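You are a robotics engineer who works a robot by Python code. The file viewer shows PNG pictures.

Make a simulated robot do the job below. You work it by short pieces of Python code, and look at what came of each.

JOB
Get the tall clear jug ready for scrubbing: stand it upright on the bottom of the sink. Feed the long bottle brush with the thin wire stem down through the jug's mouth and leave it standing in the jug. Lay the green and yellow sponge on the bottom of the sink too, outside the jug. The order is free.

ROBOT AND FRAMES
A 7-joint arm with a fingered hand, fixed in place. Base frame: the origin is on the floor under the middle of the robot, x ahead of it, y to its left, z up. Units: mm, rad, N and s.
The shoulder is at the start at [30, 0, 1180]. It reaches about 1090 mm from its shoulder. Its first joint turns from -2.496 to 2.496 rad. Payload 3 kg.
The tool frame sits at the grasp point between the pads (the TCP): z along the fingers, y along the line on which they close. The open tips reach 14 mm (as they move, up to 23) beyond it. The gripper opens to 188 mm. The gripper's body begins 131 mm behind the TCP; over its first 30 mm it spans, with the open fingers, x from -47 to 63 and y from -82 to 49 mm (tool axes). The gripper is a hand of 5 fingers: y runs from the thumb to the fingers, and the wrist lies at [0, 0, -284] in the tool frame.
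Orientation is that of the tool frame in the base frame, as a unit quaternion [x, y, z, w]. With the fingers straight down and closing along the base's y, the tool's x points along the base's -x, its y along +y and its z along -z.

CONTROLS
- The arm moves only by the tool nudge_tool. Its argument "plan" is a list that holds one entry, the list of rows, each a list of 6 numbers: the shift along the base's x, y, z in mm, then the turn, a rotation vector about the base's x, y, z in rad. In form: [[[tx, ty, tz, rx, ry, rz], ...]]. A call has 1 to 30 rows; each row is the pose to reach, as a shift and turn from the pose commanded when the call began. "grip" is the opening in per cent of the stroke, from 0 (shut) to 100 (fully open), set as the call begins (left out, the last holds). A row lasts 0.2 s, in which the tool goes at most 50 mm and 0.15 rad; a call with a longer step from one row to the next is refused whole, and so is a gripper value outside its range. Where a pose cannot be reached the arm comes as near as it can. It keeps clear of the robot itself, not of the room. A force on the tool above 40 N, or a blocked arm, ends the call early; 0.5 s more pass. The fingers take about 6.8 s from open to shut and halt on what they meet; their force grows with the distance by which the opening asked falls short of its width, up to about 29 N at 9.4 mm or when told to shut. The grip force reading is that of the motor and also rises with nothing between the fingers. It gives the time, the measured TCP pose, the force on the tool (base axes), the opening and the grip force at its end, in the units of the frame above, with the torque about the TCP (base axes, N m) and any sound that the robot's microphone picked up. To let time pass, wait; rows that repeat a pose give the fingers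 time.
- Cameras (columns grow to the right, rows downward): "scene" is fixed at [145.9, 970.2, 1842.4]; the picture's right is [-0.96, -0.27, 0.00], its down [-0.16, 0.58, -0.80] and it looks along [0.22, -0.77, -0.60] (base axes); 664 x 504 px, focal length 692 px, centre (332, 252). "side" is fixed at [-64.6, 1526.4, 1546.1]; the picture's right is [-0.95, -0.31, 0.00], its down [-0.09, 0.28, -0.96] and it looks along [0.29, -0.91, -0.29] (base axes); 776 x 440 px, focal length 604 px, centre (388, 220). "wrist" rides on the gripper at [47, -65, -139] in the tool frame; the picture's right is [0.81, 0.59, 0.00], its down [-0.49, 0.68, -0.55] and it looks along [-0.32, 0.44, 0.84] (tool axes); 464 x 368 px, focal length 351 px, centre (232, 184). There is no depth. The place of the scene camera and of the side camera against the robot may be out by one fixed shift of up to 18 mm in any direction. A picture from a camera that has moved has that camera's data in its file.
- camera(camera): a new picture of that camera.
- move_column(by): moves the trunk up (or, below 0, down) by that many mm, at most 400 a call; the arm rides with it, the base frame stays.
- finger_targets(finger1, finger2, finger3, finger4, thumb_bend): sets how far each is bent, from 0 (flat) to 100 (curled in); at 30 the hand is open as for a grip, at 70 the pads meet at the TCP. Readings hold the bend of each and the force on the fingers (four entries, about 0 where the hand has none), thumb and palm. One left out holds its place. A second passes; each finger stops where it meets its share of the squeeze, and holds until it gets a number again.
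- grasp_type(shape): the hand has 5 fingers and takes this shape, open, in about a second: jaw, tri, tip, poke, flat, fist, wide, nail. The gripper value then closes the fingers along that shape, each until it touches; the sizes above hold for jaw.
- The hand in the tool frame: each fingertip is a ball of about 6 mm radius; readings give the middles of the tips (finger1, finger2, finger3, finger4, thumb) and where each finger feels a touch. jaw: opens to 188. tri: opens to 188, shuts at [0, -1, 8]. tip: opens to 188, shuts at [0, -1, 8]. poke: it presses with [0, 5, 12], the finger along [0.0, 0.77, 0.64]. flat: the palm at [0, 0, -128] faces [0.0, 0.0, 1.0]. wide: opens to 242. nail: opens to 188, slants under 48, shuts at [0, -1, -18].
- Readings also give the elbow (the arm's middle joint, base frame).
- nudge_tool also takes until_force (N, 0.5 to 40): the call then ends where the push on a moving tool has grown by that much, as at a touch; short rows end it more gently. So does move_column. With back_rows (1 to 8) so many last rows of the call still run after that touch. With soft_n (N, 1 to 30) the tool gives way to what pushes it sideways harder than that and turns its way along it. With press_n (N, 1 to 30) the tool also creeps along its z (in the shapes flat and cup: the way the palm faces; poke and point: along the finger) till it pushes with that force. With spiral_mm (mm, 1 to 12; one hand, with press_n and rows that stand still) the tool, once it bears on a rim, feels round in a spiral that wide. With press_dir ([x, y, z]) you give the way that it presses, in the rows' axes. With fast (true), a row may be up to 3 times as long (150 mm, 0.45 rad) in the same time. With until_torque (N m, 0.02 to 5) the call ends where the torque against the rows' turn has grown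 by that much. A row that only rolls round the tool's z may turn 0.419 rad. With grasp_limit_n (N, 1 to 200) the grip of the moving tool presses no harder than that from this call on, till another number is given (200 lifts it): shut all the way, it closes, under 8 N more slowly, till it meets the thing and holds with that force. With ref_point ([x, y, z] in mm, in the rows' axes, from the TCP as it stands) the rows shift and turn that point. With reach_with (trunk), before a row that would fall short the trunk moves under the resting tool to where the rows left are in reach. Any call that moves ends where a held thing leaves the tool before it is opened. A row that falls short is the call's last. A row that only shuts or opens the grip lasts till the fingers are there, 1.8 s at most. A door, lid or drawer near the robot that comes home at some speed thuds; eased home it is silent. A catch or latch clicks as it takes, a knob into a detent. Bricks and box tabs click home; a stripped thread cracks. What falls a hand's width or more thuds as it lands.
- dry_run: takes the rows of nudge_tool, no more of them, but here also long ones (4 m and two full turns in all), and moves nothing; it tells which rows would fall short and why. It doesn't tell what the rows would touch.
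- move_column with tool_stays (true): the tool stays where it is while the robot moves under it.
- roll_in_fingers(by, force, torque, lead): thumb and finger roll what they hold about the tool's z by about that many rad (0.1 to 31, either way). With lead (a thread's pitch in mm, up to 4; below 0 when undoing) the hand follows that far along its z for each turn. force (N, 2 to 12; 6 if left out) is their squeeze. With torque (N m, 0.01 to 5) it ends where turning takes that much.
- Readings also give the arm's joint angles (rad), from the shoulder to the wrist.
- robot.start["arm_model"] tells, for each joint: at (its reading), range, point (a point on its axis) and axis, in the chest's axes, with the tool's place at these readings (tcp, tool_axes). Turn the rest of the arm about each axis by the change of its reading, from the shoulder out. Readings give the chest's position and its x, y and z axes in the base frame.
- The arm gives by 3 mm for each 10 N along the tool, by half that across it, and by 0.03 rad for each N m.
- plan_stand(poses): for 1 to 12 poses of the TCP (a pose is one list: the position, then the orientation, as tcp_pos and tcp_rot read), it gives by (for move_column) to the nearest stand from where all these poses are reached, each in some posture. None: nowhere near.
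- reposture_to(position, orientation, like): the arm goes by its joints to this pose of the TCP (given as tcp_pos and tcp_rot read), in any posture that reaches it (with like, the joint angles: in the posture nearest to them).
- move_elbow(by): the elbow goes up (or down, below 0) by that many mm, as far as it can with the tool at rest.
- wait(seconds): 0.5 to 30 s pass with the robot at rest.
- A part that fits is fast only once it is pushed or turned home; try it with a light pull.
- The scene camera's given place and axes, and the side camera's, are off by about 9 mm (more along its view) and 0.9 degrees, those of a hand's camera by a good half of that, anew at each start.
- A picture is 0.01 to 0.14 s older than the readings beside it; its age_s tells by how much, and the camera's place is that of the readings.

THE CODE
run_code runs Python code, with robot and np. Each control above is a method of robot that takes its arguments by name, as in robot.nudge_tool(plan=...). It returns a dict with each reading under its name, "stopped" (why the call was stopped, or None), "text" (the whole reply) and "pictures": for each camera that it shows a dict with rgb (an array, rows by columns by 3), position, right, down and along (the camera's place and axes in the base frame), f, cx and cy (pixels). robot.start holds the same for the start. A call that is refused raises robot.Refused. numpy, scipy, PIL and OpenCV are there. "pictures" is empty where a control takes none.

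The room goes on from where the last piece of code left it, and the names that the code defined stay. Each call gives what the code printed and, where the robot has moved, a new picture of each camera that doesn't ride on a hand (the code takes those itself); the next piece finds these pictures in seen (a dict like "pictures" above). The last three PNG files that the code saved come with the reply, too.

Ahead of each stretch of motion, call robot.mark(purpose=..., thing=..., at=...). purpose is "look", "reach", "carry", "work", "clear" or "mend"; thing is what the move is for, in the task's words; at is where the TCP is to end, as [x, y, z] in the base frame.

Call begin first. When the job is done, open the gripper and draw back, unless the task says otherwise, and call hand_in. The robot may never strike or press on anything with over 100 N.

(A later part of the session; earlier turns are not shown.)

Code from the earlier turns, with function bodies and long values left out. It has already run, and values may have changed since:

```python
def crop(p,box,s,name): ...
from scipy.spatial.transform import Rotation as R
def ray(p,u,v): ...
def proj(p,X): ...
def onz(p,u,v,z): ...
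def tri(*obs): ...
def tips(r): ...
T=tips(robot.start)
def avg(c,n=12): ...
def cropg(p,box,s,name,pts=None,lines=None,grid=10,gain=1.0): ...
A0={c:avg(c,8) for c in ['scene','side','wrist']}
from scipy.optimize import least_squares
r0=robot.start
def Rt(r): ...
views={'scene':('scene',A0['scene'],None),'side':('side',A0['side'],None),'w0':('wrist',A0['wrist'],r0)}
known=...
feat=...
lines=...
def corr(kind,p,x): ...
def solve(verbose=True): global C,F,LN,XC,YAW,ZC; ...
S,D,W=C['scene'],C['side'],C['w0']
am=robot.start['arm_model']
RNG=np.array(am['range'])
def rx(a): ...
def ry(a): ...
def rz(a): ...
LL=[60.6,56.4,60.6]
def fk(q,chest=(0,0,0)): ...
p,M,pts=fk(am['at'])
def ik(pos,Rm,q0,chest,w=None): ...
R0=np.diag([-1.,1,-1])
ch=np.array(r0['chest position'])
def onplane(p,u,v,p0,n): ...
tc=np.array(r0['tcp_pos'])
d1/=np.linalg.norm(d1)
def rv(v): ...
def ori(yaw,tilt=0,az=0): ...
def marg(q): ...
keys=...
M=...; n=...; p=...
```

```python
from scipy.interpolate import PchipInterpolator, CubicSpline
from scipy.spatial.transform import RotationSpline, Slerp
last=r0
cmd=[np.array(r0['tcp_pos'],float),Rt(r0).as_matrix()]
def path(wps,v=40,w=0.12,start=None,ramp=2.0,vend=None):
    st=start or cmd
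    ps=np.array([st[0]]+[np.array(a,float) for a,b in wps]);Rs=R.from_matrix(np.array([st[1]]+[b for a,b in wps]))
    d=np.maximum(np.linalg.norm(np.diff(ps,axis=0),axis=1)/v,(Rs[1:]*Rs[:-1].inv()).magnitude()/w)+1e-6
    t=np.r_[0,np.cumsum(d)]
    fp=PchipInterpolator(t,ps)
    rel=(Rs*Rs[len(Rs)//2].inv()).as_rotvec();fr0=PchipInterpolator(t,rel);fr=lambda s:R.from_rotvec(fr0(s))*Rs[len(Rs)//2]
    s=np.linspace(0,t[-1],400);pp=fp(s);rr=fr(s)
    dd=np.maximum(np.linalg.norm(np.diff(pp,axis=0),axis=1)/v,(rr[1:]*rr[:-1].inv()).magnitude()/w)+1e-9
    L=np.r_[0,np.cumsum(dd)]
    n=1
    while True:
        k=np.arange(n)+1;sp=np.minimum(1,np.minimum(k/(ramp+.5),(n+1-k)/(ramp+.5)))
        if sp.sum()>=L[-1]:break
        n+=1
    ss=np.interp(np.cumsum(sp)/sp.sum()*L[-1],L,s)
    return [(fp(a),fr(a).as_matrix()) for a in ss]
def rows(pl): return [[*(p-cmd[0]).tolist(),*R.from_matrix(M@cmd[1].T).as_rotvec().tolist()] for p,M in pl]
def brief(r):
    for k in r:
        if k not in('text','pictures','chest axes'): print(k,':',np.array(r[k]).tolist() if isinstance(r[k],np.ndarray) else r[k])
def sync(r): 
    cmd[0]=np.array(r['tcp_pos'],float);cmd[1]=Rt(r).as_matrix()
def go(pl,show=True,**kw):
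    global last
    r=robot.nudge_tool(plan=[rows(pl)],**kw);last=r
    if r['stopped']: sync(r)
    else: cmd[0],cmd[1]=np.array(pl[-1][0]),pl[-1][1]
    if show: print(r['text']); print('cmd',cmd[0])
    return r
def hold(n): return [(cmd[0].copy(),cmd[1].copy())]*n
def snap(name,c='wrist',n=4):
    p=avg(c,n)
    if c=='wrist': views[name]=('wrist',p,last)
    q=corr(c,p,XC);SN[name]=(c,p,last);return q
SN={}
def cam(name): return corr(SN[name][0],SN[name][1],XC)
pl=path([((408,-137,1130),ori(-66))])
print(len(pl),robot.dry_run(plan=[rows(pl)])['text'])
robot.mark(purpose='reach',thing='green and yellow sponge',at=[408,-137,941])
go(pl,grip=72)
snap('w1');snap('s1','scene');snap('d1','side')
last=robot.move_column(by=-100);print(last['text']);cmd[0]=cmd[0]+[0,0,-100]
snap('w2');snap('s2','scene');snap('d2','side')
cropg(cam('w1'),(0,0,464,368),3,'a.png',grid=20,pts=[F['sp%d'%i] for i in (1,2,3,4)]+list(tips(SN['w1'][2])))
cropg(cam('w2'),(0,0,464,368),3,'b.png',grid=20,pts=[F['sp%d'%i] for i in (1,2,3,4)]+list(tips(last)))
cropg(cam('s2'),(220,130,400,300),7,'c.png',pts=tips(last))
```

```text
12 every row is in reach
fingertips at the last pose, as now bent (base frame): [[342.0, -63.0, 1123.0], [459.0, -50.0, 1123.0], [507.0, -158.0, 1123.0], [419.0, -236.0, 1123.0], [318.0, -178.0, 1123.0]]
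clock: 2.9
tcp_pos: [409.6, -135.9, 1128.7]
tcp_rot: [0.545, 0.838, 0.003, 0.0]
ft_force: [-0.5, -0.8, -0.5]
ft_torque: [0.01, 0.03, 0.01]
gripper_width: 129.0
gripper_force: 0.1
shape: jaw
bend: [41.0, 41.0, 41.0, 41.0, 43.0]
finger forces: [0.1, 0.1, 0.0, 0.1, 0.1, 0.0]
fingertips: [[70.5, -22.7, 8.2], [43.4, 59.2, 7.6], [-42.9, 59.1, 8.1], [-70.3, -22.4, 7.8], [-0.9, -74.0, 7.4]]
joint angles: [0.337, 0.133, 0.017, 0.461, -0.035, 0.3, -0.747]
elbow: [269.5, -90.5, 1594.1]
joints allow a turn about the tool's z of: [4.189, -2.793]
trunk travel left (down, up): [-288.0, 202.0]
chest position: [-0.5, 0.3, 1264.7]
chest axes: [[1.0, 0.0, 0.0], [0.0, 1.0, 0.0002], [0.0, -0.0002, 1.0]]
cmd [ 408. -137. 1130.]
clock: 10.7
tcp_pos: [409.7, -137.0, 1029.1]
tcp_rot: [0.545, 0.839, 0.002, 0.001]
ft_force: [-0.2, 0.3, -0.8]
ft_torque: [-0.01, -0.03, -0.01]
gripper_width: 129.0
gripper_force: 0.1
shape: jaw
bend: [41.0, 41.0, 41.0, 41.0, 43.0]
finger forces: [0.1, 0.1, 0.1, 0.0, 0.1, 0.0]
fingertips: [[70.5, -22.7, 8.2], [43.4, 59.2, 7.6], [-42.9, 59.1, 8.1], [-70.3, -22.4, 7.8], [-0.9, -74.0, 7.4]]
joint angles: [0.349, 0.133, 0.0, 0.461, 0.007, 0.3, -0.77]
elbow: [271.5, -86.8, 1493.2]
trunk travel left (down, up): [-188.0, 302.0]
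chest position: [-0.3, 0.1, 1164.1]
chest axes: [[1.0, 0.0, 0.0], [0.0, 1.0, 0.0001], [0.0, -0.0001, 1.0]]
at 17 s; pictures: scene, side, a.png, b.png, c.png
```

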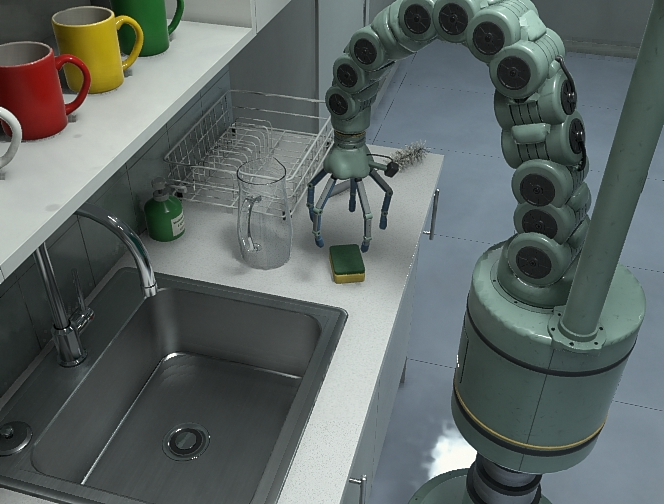

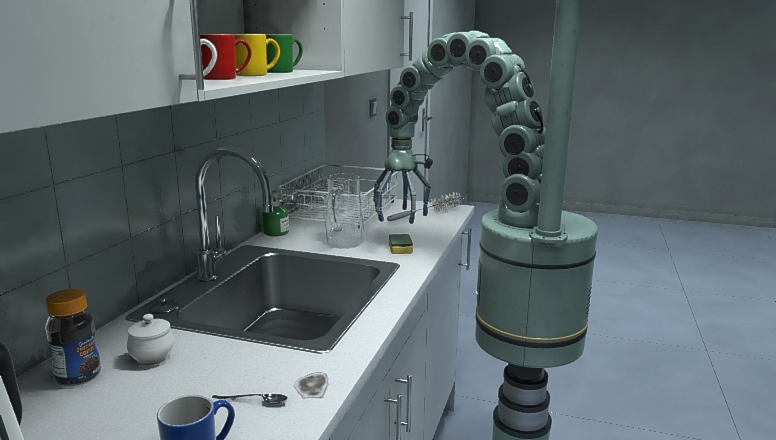

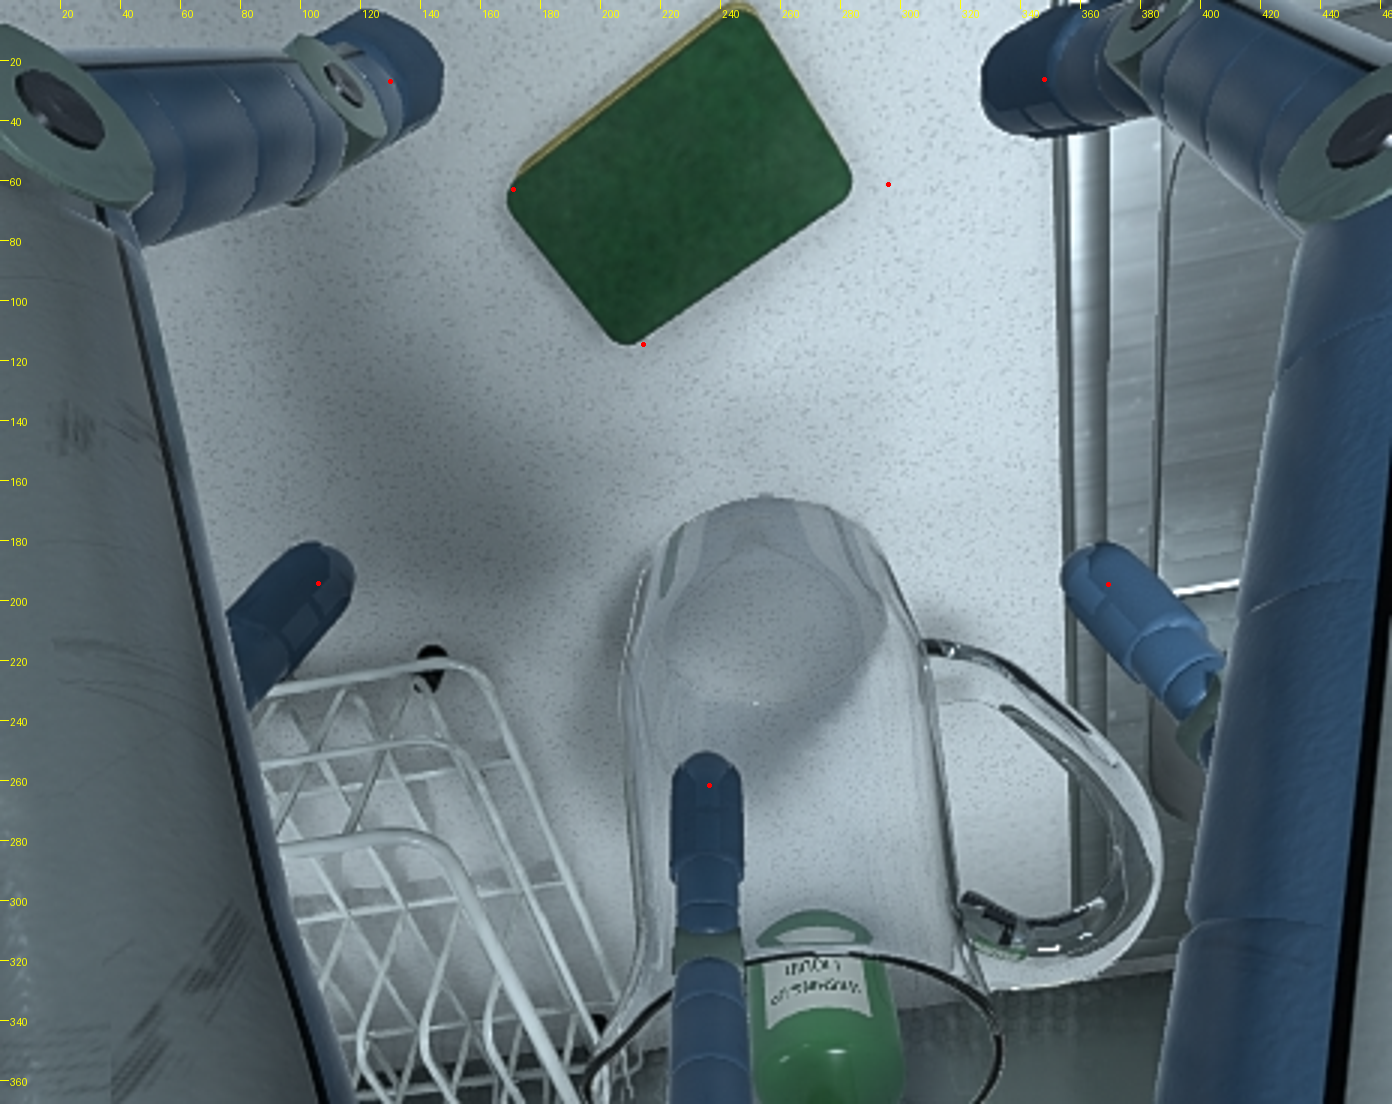

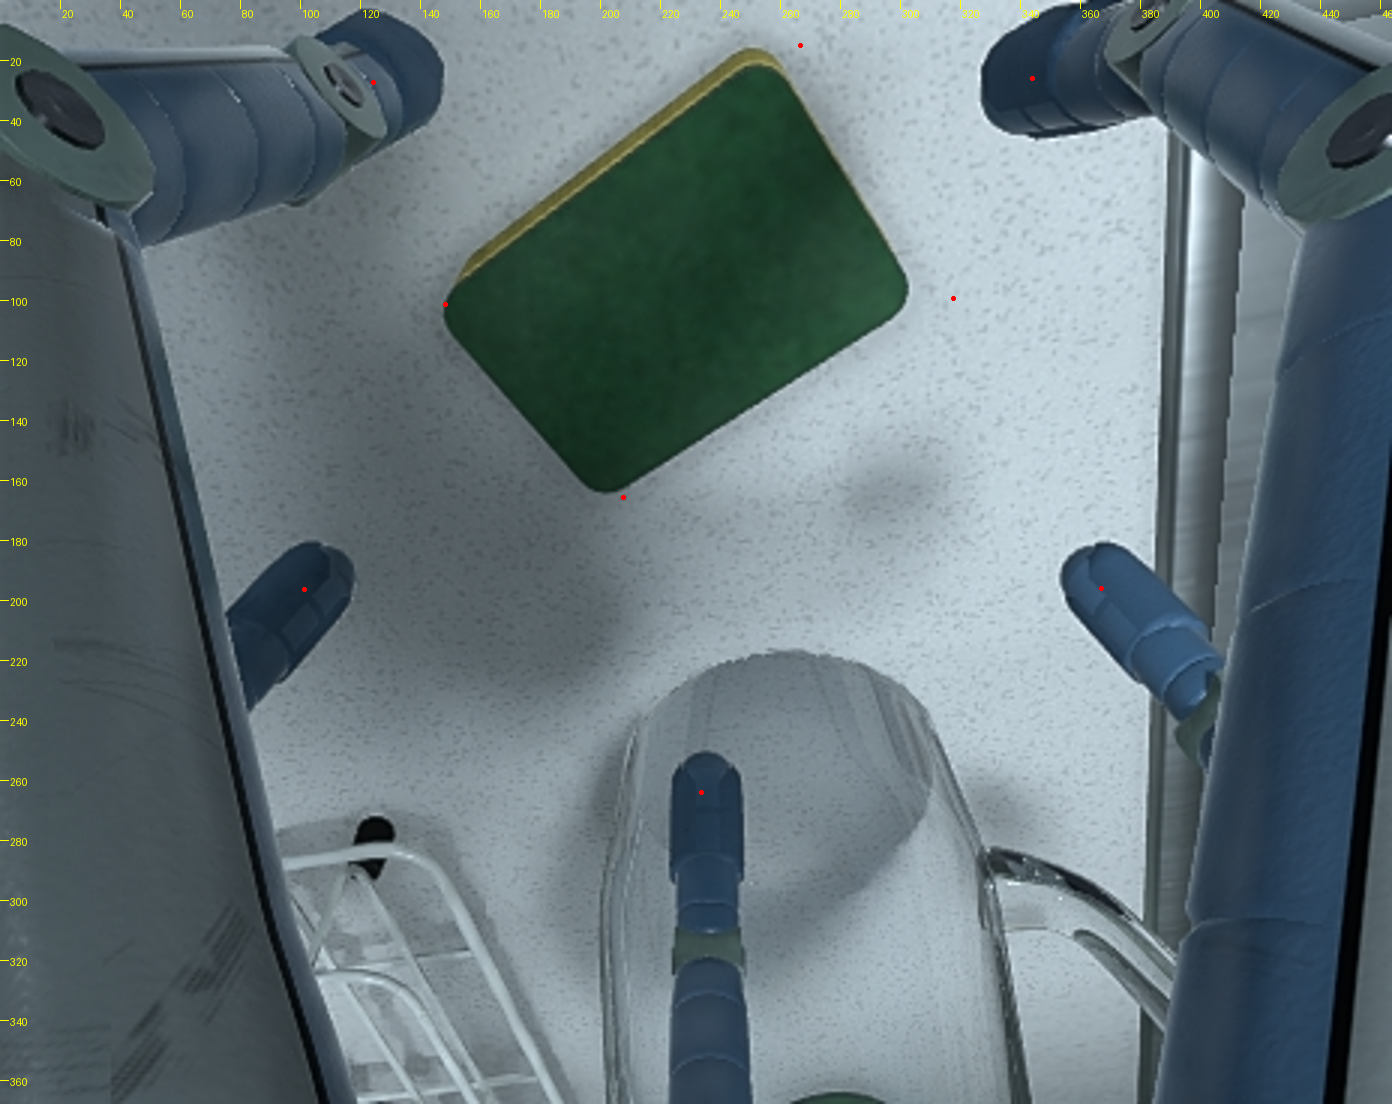

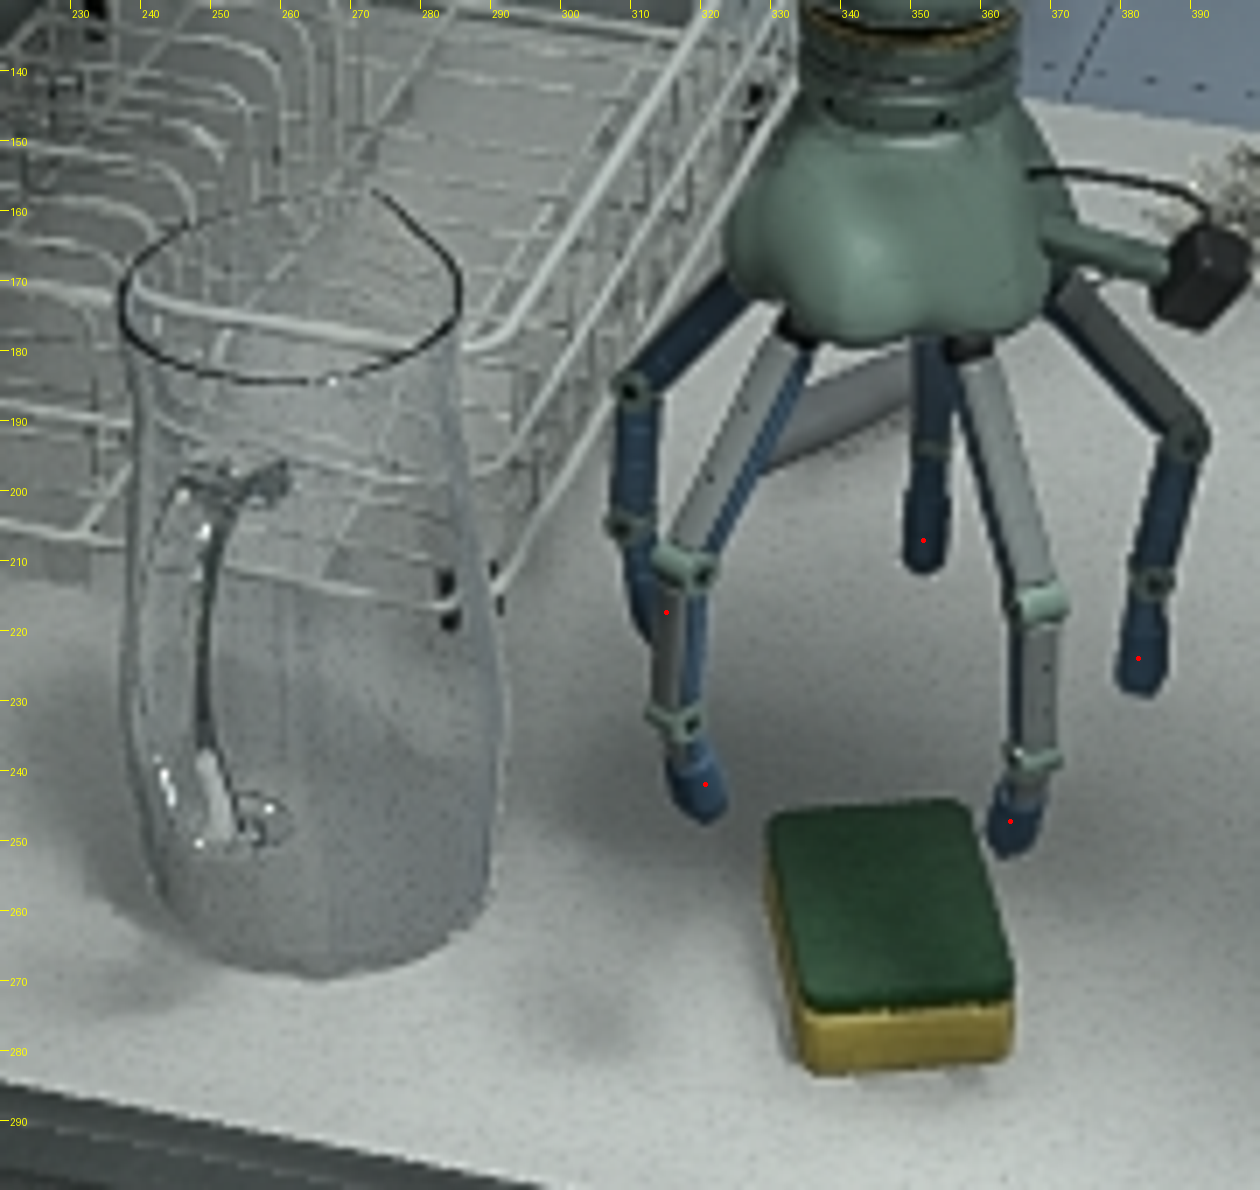

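```python
p=A0['wrist'];Mc=np.stack([p['right'],p['down'],p['along']],1);U,_,Vt=np.linalg.svd(Mc);Mc=U@Vt
M0=Rt(r0).as_matrix();CT_R=M0.T@Mc;CT_p=M0.T@(p['position']-np.array(r0['tcp_pos']))
print(CT_p)
def tcp_of(p):
    Mc=np.stack([p['right'],p['down'],p['along']],1);U,_,Vt=np.linalg.svd(Mc);M=U@Vt@CT_R.T
    return p['position']-M@CT_p,M
def tipsw(n):
    t,M=tcp_of(SN[n][1]);return t+np.array(SN[n][2]['fingertips'])@M.T
print(tcp_of(SN['w1'][1]),tcp_of(SN['w2'][1]))
T2=tipsw('w2')
for i,uv in zip(range(5),[(346,26),(367,194),(235.3,261.5),(105,194),(128,26)]): known.append(('w2',T2[i],*uv))
for i,uv in [(0,(364.2,249.2)),(1,(320.5,244)),(3,(351.8,208.8)),(4,(382.5,226))]: known.append(('scene',T2[i],*uv))
for k,a,b in [('sp2',(166.5,63),(144,100.5)),('sp1',(208.5,118.5),(200.5,168.5)),('sp4',(287,62),(306,99.5)),('sp3',(248,-.5),(255.5,16))]:
    feat[k]['w1']=a;feat[k]['w2']=b
feat['foot']={'w1':(144,220),'w2':(125,277.5)}
feat['rackc']={'w1':(146,282),'w2':(135,331),'scene':(291.5,178)}
del feat['rackc']['w2']
lines['sr'][2].extend([('w1',151,50),('w1',155.5,255),('w2',389,45),('w2',383,220)])
solve()
```

```text
[  46.48   -64.5   -140.007]
(array([ 408.787, -136.82 , 1127.913]), array([[-0.407,  0.914,  0.003],
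       [ 0.914,  0.407,  0.002],
       [ 0.001,  0.004, -1.   ]])) (array([ 409.477, -136.213, 1026.716]), array([[-0.406,  0.914, -0.   ],
       [ 0.914,  0.406,  0.003],
       [ 0.003,  0.001, -1.   ]]))
scene [-0.4  0.3];scene [-0.3 -0.4];scene [ 0.5 -0.5];scene [-0.2  0.5];side [-0.2 -0.1];side [-0.2 -0.2];side [ 0.2 -0.1];w0 [-0.2  1.4];w2 [-1.4  0.2];w2 [-0.3 -0.6];w2 [-0.2 -0.6];w2 [-0.1 -0.3];w2 [1.2 0.9];scene [-0.5 -0.2];scene [-0.  -0.3];scene [-0.2  0.3];scene [-0.5 -0.1];sr scene -0.3;sr scene 0.3;sr side 0.1;sr side 0.0;sr w0 -2.4;sr w0 -0.7;sr w1 171.8;sr w1 181.2;sr w2 -0.6;sr w2 0.4;sf scene 0.0;sf scene 0.1;sf side 1.0;sf side 0.2;sf w0 -0.8;sf w0 0.3;sl scene -0.7;sl scene 1.2;sl side -0.6;sl side 0.4;sl w0 0.3;sl w0 -0.9;cf scene 0.1;cf scene 0.4;cf scene -0.3;cf side -0.3;cf side 0.0;cf side 0.1;ce scene 0.1;ce scene -0.1;ce side -0.1;ce side 0.1;sp3 w1 [1.1 0.3];plug w0 [-1.4  0.8];
cost 1028.397513271719 cams [[-1.801  0.414 -7.773]
 [-0.008  0.01  -0.01 ]
 [ 3.93   3.342  5.703]
 [-0.006  0.009 -0.009]
 [-2.204  1.176 -8.134]
 [ 0.007  0.003 -0.002]
 [-5.706  1.691 -6.411]] zc 906.9750834916957 1.1357789608283635 yaw 0.002122146433604694 0.0025282829083042913 {'sr': np.float64(-22.441965544413414), 'sf': np.float64(367.1000945993364), 'sl': np.float64(513.4292396014965), 'cf': np.float64(277.1037718344952), 'ce': np.float64(-698.171096696958)}
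ccorner [ 278.4 -698.2  906.9] [2.2 5.3 1.3]
hj [ 462.5 -487.2  924.3] [ 3.1 10.6  5.7]
cht [ 278.5 -631.9  836.1] [ 2.5 12.   6.4]
chb [ 279.9 -628.5  672.4] [ 2.6 11.9  7.4]
sp1 [ 456.1 -172.7  939.7] [1.1 1.1 1.9]
sp2 [ 396.1 -197.5  939.3] [0.9 1.2 2.1]
sp3 [ 359.7 -113.4  939.9] [0.6 0.8 1.7]
sp4 [418.6 -87.8 938.9] [0.9 0.8 1.6]
drain [619.6 247.5 735.8] [2.1 2.1 3.2]
ftip [ 633.4  250.1 1112.3] [2.7 3.9 3.1]
lever [ 825.4  182.2 1063.2] [4.  4.7 3.6]
plug [818.3 437.5 929.2] [2.5 2.3 2. ]
d1 [ 451.7  128.8 1423.8] [2.3 5.4 2.5]
d2 [ 431.   127.7 1481.8] [2.3 5.6 2.4]
d3 [ 393.7  117.7 1528. ] [2.3 6.  2.4]
d4 [ 135.5   68.4 1544.2] [1.9 6.5 2.3]
d5 [  46.9   58.3 1380.3] [1.8 5.8 2.6]
d6 [  27.5   48.4 1321.1] [1.8 5.6 2.7]
d7 [  14.9   68.2 1264.5] [1.8 5.3 2.8]
floorc [  878.3 -4025.3    -0.1] [10.3 33.6  5. ]
foot [ 597.4 -299.9  899.3] [8.1 5.5 9.3]
rackc [ 566.6 -256.1 1042.2] [2.2 2.1 2.4]
at 17 s; pictures: none, as the robot has not moved
```

```python
lines['sr']=('x',1,[o for o in lines['sr'][2] if o[0]!='w1']+[('w1',351,50),('w1',355.5,255)])
solve()
S,D=C['scene'],C['side']
sp=np.array([F['sp%d'%i] for i in (1,2,3,4)]);print(sp.mean(0),np.degrees(np.arctan2(*((sp[3]-sp[0]+sp[2]-sp[1])[[1,0]]))))
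rim=[('scene',237,172),('scene',240,178.5),('scene',250,183.3),('scene',261,184.5),('scene',275,182.7),('scene',283,178),('scene',285.7,172),('scene',241,166),
('w1',250,320.7),('w1',270,317.5),('w1',290,318),('w1',310,322.5),('w1',325,332),('w1',333,350),('w1',328,365)]
def f(x): return [np.linalg.norm(onz(C[v],u,w,x[2])[:2]-x[:2])-x[3] for v,u,w in rim]
s=least_squares(f,[593,-150,1115,46]);print('rim',s.x,s.fun.round(1));JR=s.x
base=[('scene',245,261),('scene',255,268),('scene',266,269.7),('scene',280,266),('scene',289,258),('w1',225,176),('w1',255,165.5),('w1',285,175),('w2',220,232),('w2',262,216.5),('w2',300,229)]
def f(x): return [np.linalg.norm(onz(C[v],u,w,ZC+3)[:2]-x[:2])-x[2] for v,u,w in base]
s=least_squares(f,[593,-150,52]);print('base',s.x,s.fun.round(1))
print('spout',onz(S,270,156.5,JR[2]),onz(S,270,156.5,JR[2]+3),onz(C['w1'],195,363,JR[2]),tri((S,270,156.5),(C['w1'],195,363)))
print('handle',tri((S,258,199),(C['w1'],322,312)),tri((S,245.5,210),(C['w1'],376,295)),tri((S,257,247.5),(C['w1'],310,224)))
def circ(c,r,z): a=np.linspace(0,2*np.pi,50);return np.stack([c[0]+r*np.cos(a),c[1]+r*np.sin(a),0*a+z],1)
Ls=[circ(JR,JR[3],JR[2]),circ(JR,45,JR[2]-20),circ(JR,48,JR[2]-50),circ(JR,54,JR[2]-100),circ(JR,57,JR[2]-140),circ(JR,51,ZC)]
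cropg(cam('w1'),(160,140,400,368),5,'a.png',grid=20,lines=Ls)
cropg(cam('s2'),(220,140,320,280),8,'b.png',lines=Ls)
cropg(cam('d2'),(310,155,440,260),9,'c.png',lines=Ls,pts=T2)
```

```text
scene [-0.4  0.3];scene [-0.3 -0.4];scene [ 0.6 -0.4];scene [-0.2  0.5];side [-0.2 -0.1];side [-0.1 -0.2];side [ 0.3 -0.1];w0 [-0.2  1.4];w2 [-1.3  0.1];w2 [-0.1 -0.5];w2 [-0.2 -0.6];w2 [-0.1 -0.5];w2 [1.  0.8];scene [-0.5 -0.3];scene [ 0.  -0.3];scene [-0.2  0.2];scene [-0.4 -0.1];sr scene -0.2;sr scene 0.4;sr side 0.2;sr side 0.0;sr w0 -2.1;sr w0 -0.4;sr w2 0.1;sr w2 0.9;sr w1 0.0;sr w1 0.6;sf scene -0.1;sf scene -0.0;sf side 0.9;sf side 0.1;sf w0 -0.7;sf w0 0.5;sl scene -0.7;sl scene 1.2;sl side -0.5;sl side 0.4;sl w0 0.2;sl w0 -0.7;cf scene 0.1;cf scene 0.4;cf scene -0.3;cf side -0.4;cf side 0.0;cf side 0.1;ce scene 0.1;ce scene -0.1;ce side -0.2;ce side 0.1;sp3 w1 [1.3 0.2];plug w0 [-1.3  0.7];
cost 26.345761528070433 cams [[-1.619  0.359 -7.807]
 [-0.008  0.01  -0.009]
 [ 3.726  3.373  5.53 ]
 [-0.006  0.009 -0.008]
 [-1.722  1.011 -8.031]
 [ 0.006  0.    -0.003]
 [-5.77   1.79  -6.281]] zc 906.9189478049459 1.1210685245862162 yaw 0.0017964274296882452 0.0024724893348968976 {'sr': np.float64(-22.096634082248613), 'sf': np.float64(367.54280557465756), 'sl': np.float64(513.4431525122199), 'cf': np.float64(277.2591301846204), 'ce': np.float64(-697.7303188557066)}
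ccorner [ 278.3 -697.6  906.9] [2.2 5.3 1.3]
hj [ 462.6 -487.3  924.1] [ 3.1 10.6  5.7]
cht [ 278.5 -631.8  835.8] [ 2.5 12.   6.5]
chb [ 280.  -628.4  672. ] [ 2.6 11.9  7.4]
sp1 [ 456.3 -173.1  939.4] [1.1 1.  1.9]
sp2 [ 396.3 -197.9  938.9] [0.9 1.2 2.1]
sp3 [ 359.8 -113.6  939.6] [0.6 0.8 1.7]
sp4 [418.7 -88.  938.6] [0.9 0.8 1.6]
drain [620.5 247.2 735.6] [2.1 2.  3.2]
ftip [ 633.7  249.9 1112.4] [2.7 3.9 3. ]
lever [ 825.8  181.9 1063.4] [4.  4.7 3.6]
plug [818.9 437.4 929.5] [2.4 2.3 2. ]
d1 [ 451.6  128.6 1423.9] [2.3 5.4 2.5]
d2 [ 430.9  127.5 1481.9] [2.3 5.6 2.4]
d3 [ 393.5  117.5 1528.1] [2.3 6.  2.4]
d4 [ 135.2   68.4 1544.1] [1.8 6.5 2.3]
d5 [  46.7   58.4 1380.1] [1.8 5.8 2.6]
d6 [  27.4   48.5 1320.9] [1.8 5.6 2.7]
d7 [  14.8   68.4 1264.3] [1.8 5.3 2.8]
floorc [  877.4 -4022.9    -0.1] [10.2 33.4  5. ]
foot [ 598.  -300.8  899.1] [8.2 5.5 9.3]
rackc [ 566.8 -256.5 1042.2] [2.2 2.1 2.4]
[ 407.785 -143.15   939.157] 113.62188297185205
rim [ 591.311 -145.572 1116.601   48.74 ] [ 0.7 -0.  -0.5 -0.5  1.7  1.1 -0.3  0.2 -1.  -0.7 -0.3  0.5  0.2 -0.7 -0.4]
base [ 590.617 -145.221   54.54 ] [-1.9  1.6  3.2  0.5 -1.7  0.5 -1.3 -2.5  1.1  1.1 -0.7]
spout [ 595.974 -208.406 1116.601] [ 594.085 -203.487 1119.601] [ 588.496 -206.835 1116.601] (array([ 596. , -209.7, 1113.9]), [array([0.2, 0.8]), array([-0.7,  2.3])])
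handle (array([ 584.6,  -98.4, 1084.9]), [array([-0.6, -1.2]), array([ 0.3, -3.3])]) (array([ 589.8,  -52.7, 1079.8]), [array([1.2, 1.9]), array([-0.1,  5.4])]) (array([588.8, -87.4, 969.3]), [array([-0.5, -0.5]), array([ 0. , -1.3])])
at 17 s; pictures: a.png, b.png, c.png
```

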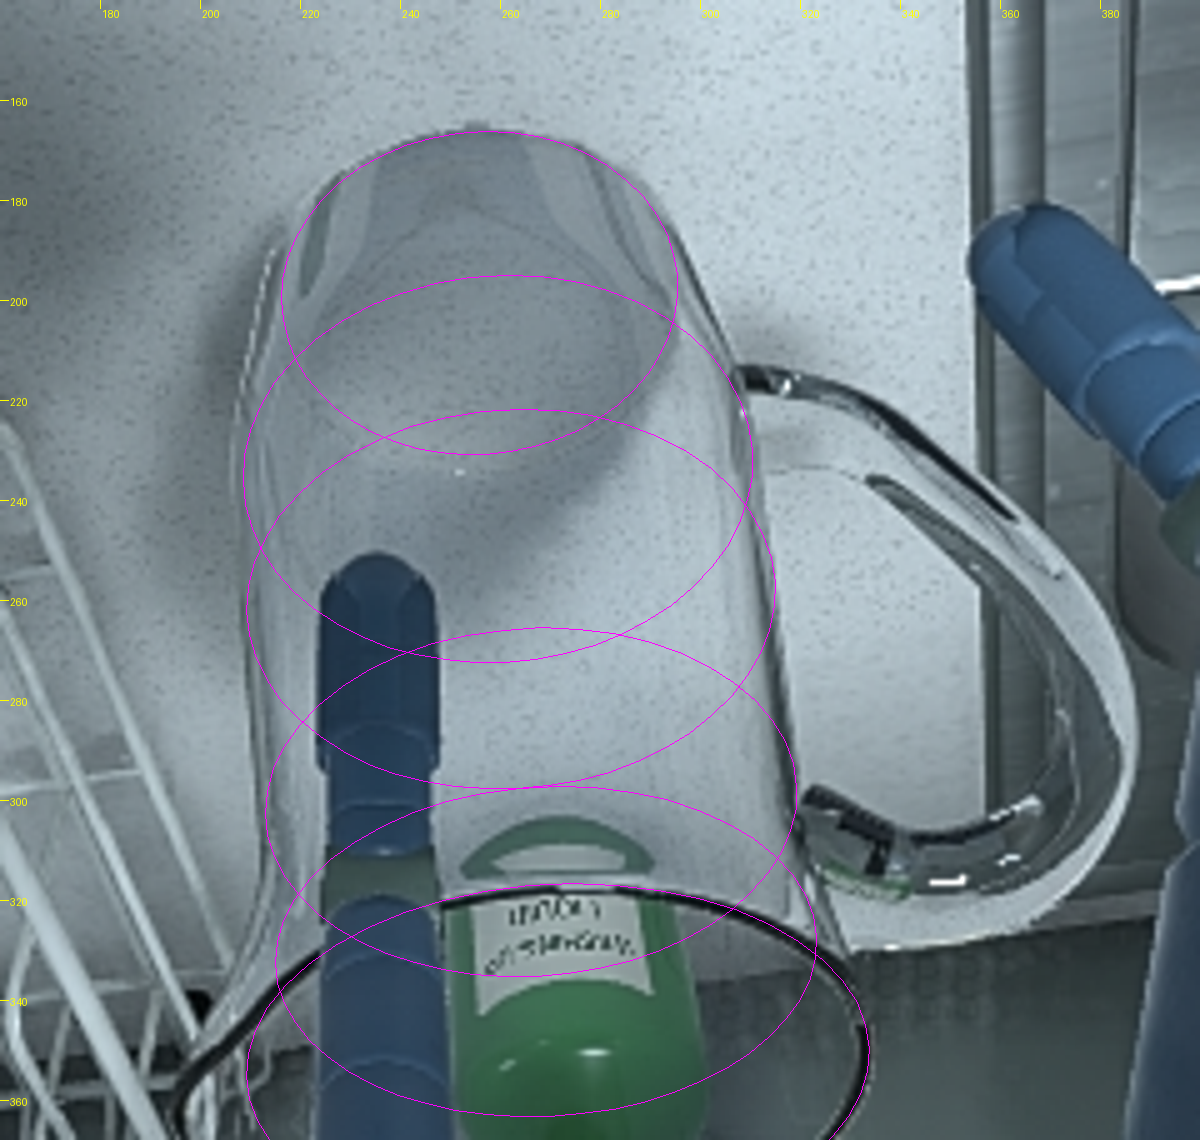

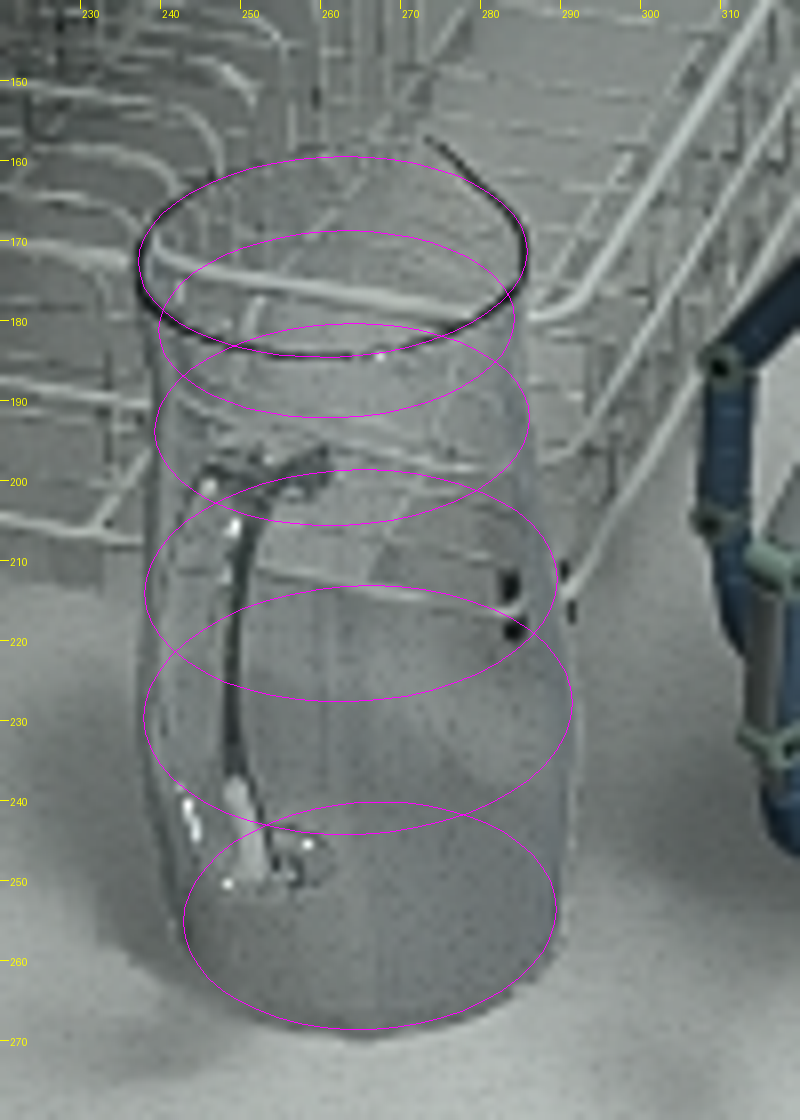

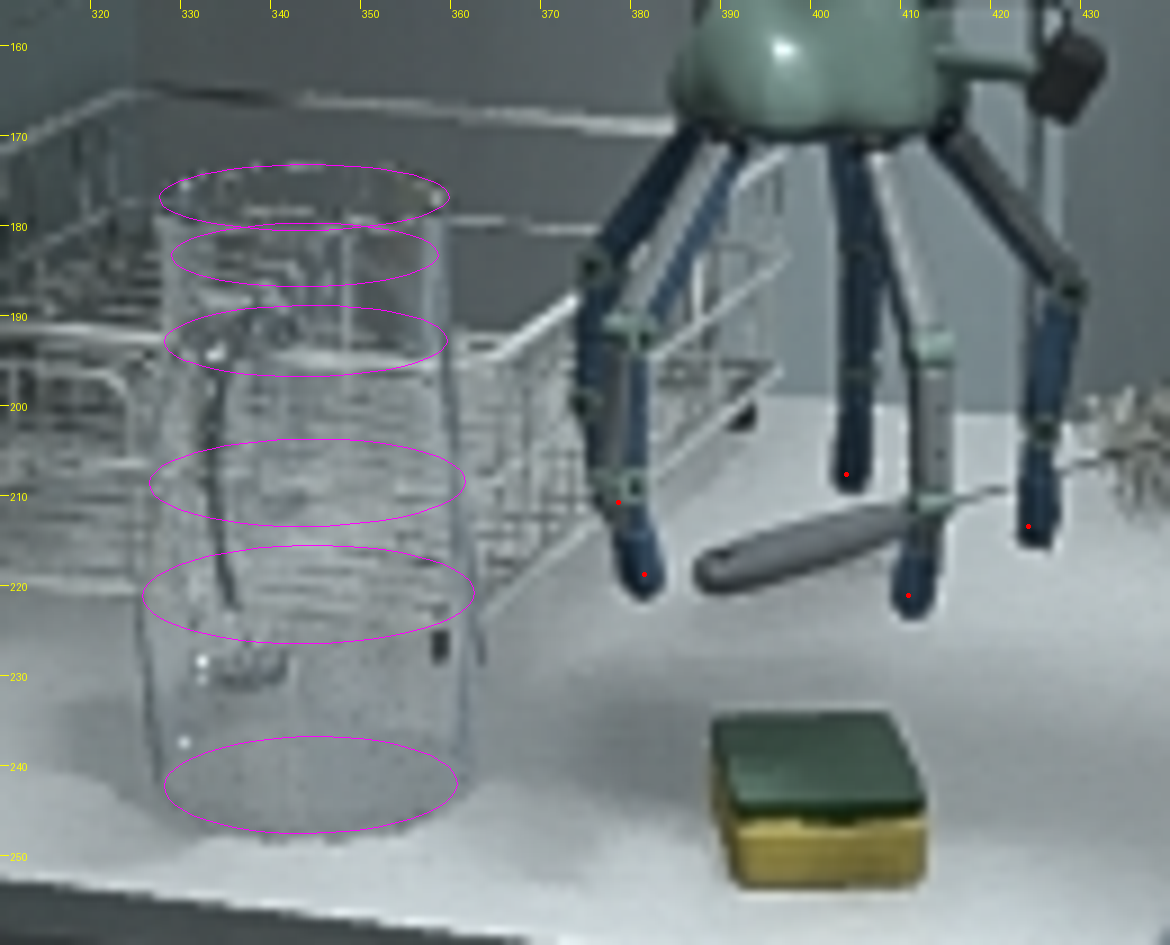

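```python
robot.mark(purpose='reach',thing='green and yellow sponge',at=[408,-143,931])
go(path([((407.3,-143,932),ori(-66.3))],v=35))
r=go(hold(1),grip=0,grasp_limit_n=8)
```

```text
clock: 18.8
tcp_pos: [407.3, -141.6, 932.2]
tcp_rot: [0.545, 0.839, 0.0, 0.003]
ft_force: [-0.7, 0.8, 0.5]
ft_torque: [0.0, 0.01, -0.03]
gripper_width: 129.0
gripper_force: 0.1
shape: jaw
bend: [41.0, 41.0, 41.0, 41.0, 43.0]
finger forces: [0.0, 0.0, 0.0, 0.0, 0.0, 0.0]
fingertips: [[70.5, -22.7, 8.2], [43.4, 59.2, 7.6], [-42.9, 59.1, 8.1], [-70.3, -22.4, 7.8], [-0.9, -74.0, 7.4]]
joint angles: [0.356, 0.199, 0.002, 0.494, -0.009, 0.19, -0.768]
elbow: [314.3, -106.6, 1429.5]
joints allow a turn about the tool's z of: [4.363, -2.793]
trunk travel left (down, up): [-188.0, 302.0]
chest position: [-0.4, 0.2, 1164.1]
chest axes: [[1.0, 0.0, 0.0001], [0.0, 1.0, 0.0], [-0.0001, 0.0, 1.0]]
cmd [ 407.3 -143.   932. ]
clock: 23.9
tcp_pos: [407.2, -141.6, 931.9]
tcp_rot: [0.545, 0.839, -0.001, 0.002]
ft_force: [-0.1, 0.0, -0.1]
mean force: [-0.01, 0.01, 0.1]
ft_torque: [0.02, 0.0, 0.0]
gripper_width: 49.6
gripper_force: 7.8
shape: jaw
bend: [56.0, 58.0, 58.0, 55.0, 63.0]
finger forces: [0.0, 0.0, 0.0, 0.0, 0.1, 0.1]
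fingertips: [[38.2, -12.5, 7.3], [20.9, 28.3, 7.2], [-20.7, 28.0, 7.4], [-38.8, -12.9, 7.3], [-0.1, -18.7, 5.7]]
joint angles: [0.356, 0.199, 0.002, 0.494, -0.009, 0.19, -0.768]
elbow: [314.3, -106.6, 1429.5]
joints allow a turn about the tool's z of: [4.363, -2.793]
trunk travel left (down, up): [-188.0, 302.0]
chest position: [-0.3, 0.2, 1164.0]
chest axes: [[1.0, 0.0, 0.0], [0.0, 1.0, 0.0], [0.0, 0.0, 1.0]]
cmd [ 407.3 -143.   932. ]
at 24 s; pictures: scene, side
```

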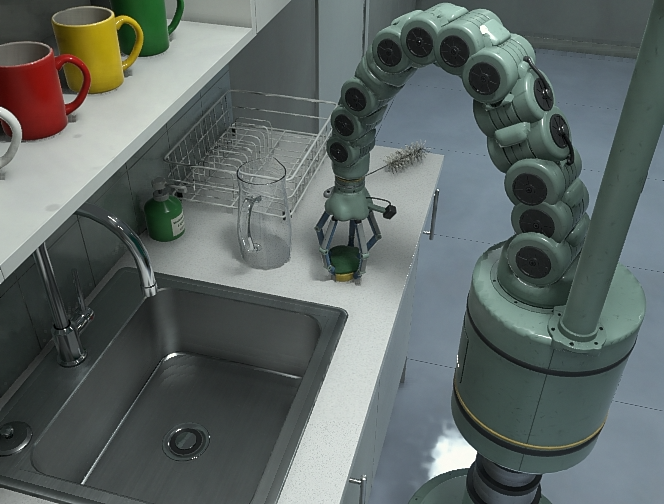

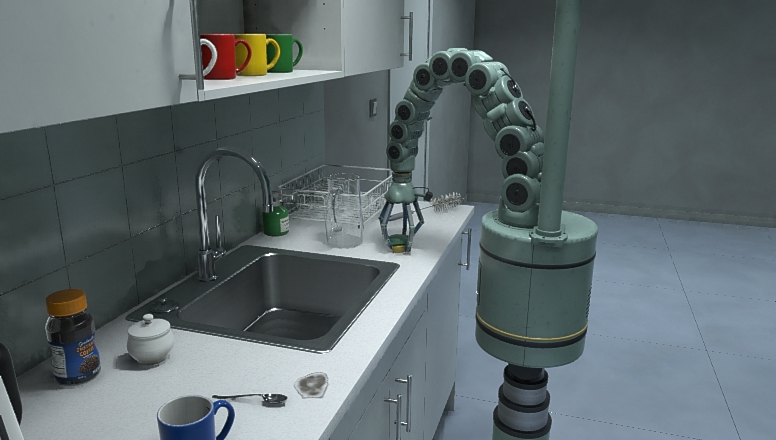

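```python
snap('w3');snap('s3','scene');snap('d3','side');views.pop('w3')
cropg(cam('w3'),(0,0,464,368),2,'a.png',grid=20,pts=tipsw('w3'))
cropg(cam('s3'),(300,180,410,300),8,'b.png',pts=tips(last))
cropg(cam('d3'),(360,170,450,265),10,'c.png',pts=tips(last))
```

```text
at 24 s; pictures: a.png, b.png, c.png
```

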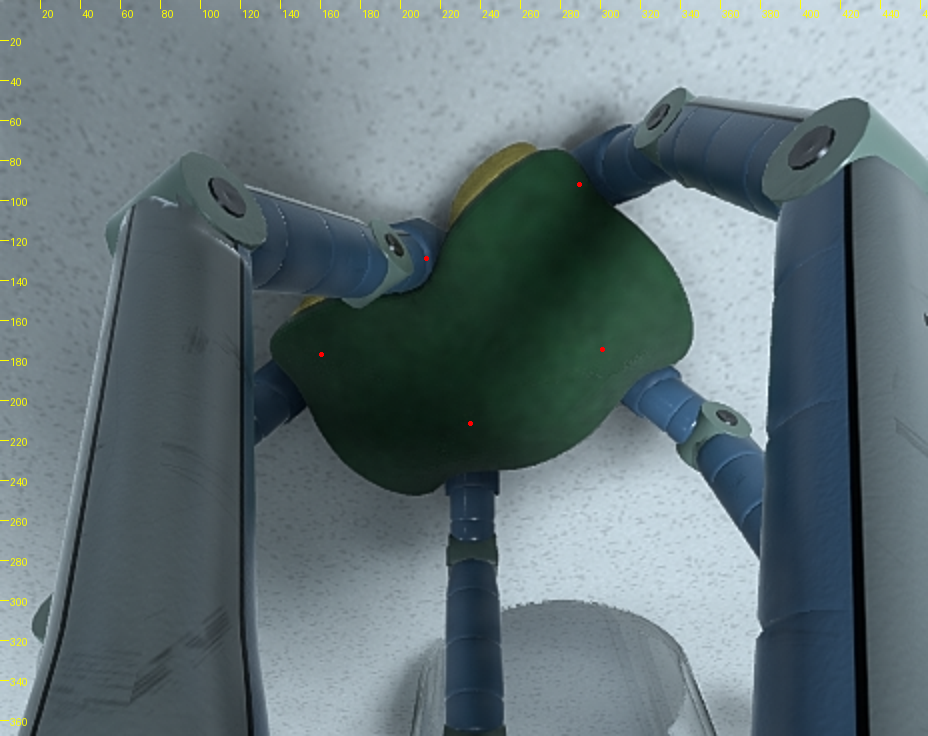

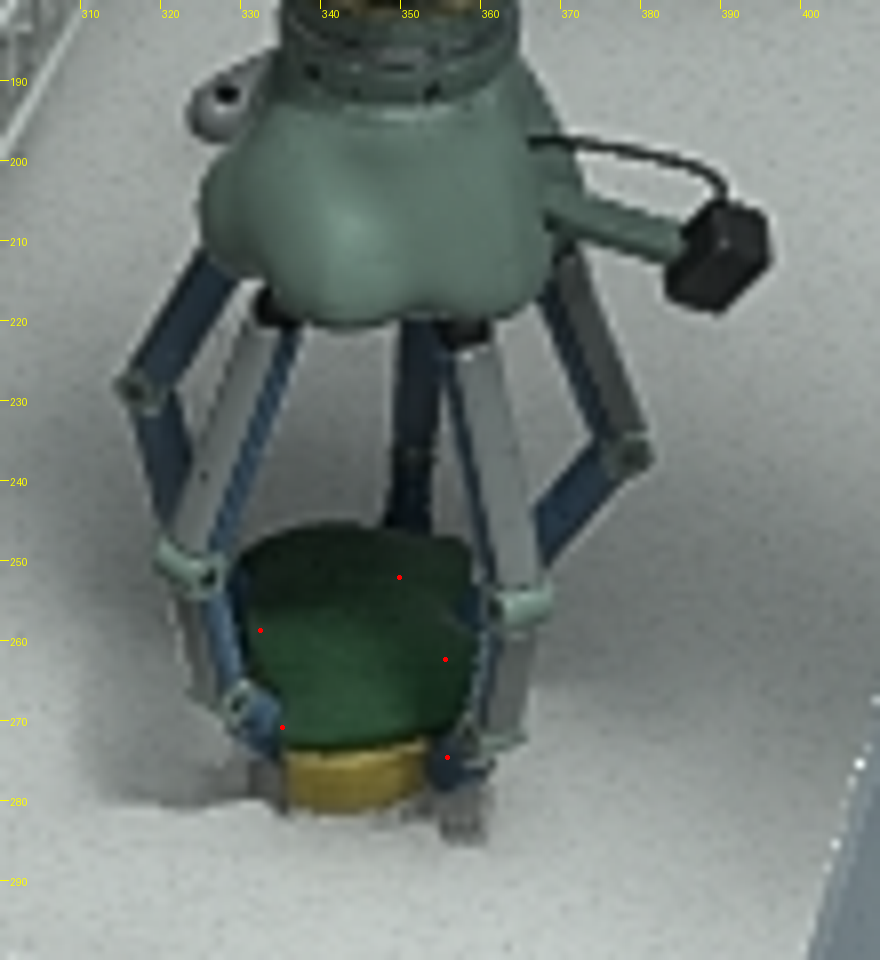

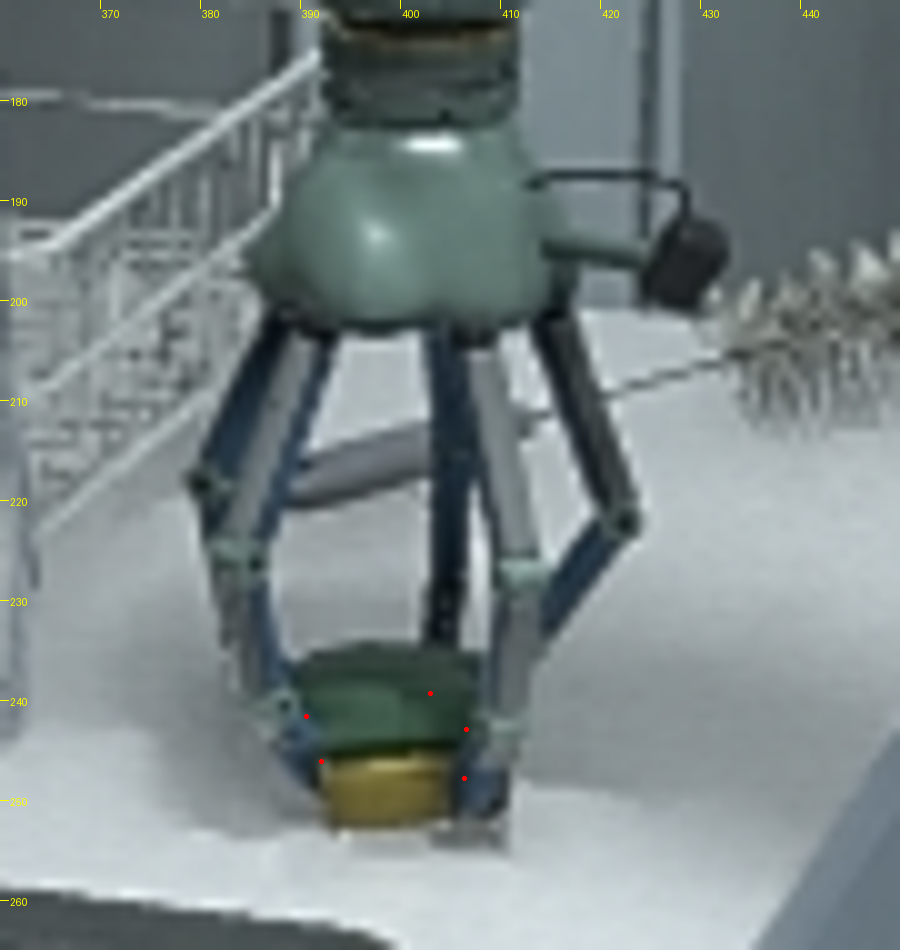

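```python
pl=path([((410,-125,985),ori(-64)),((470,100,990),ori(-35)),((515,310,930),ori(-6)),((520,350,850),ori(0)),((520,350,780),ori(0))],v=42)
print(len(pl),robot.dry_run(plan=[rows(pl)])['text'])
robot.mark(purpose='carry',thing='green and yellow sponge',at=[520,350,761])
go(pl)
snap('w4');snap('s4','scene');snap('d4','side')
cropg(cam('w4'),(0,0,464,368),2,'a.png',grid=20,pts=tipsw('w4'))
cropg(cam('s4'),(120,330,320,504),6,'b.png',pts=tips(last))
cropg(cam('s4'),(270,90,450,230),7,'c.png')
```

```text
18 every row is in reach
fingertips at the last pose, as now bent (base frame): [[484.0, 339.0, 772.0], [502.0, 379.0, 772.0], [542.0, 378.0, 772.0], [560.0, 339.0, 772.0], [522.0, 333.0, 773.0]]
clock: 28.1
tcp_pos: [521.3, 351.2, 780.5]
tcp_rot: [0.001, 1.0, 0.0, 0.0]
ft_force: [-0.5, -0.2, -0.5]
ft_torque: [0.02, 0.0, 0.0]
gripper_width: 39.0
gripper_force: 7.7
shape: jaw
bend: [58.0, 60.0, 60.0, 58.0, 66.0]
finger forces: [0.0, 0.1, 0.1, 0.0, 0.0, 0.0]
fingertips: [[33.2, -11.2, 6.0], [18.5, 24.9, 6.9], [-17.8, 23.9, 6.0], [-34.8, -11.1, 6.1], [0.3, -12.9, 6.5]]
joint angles: [-0.415, 0.513, -0.143, 0.122, 0.009, 0.372, -0.867]
elbow: [391.1, 242.4, 1217.3]
joints allow a turn about the tool's z of: [4.189, -2.269]
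trunk travel left (down, up): [-188.0, 302.0]
chest position: [-0.3, 0.2, 1164.1]
chest axes: [[1.0, 0.0, 0.0], [0.0, 1.0, 0.0], [0.0, 0.0, 1.0]]
cmd [520. 350. 780.]
at 28 s; pictures: scene, side, a.png, b.png, c.png
```

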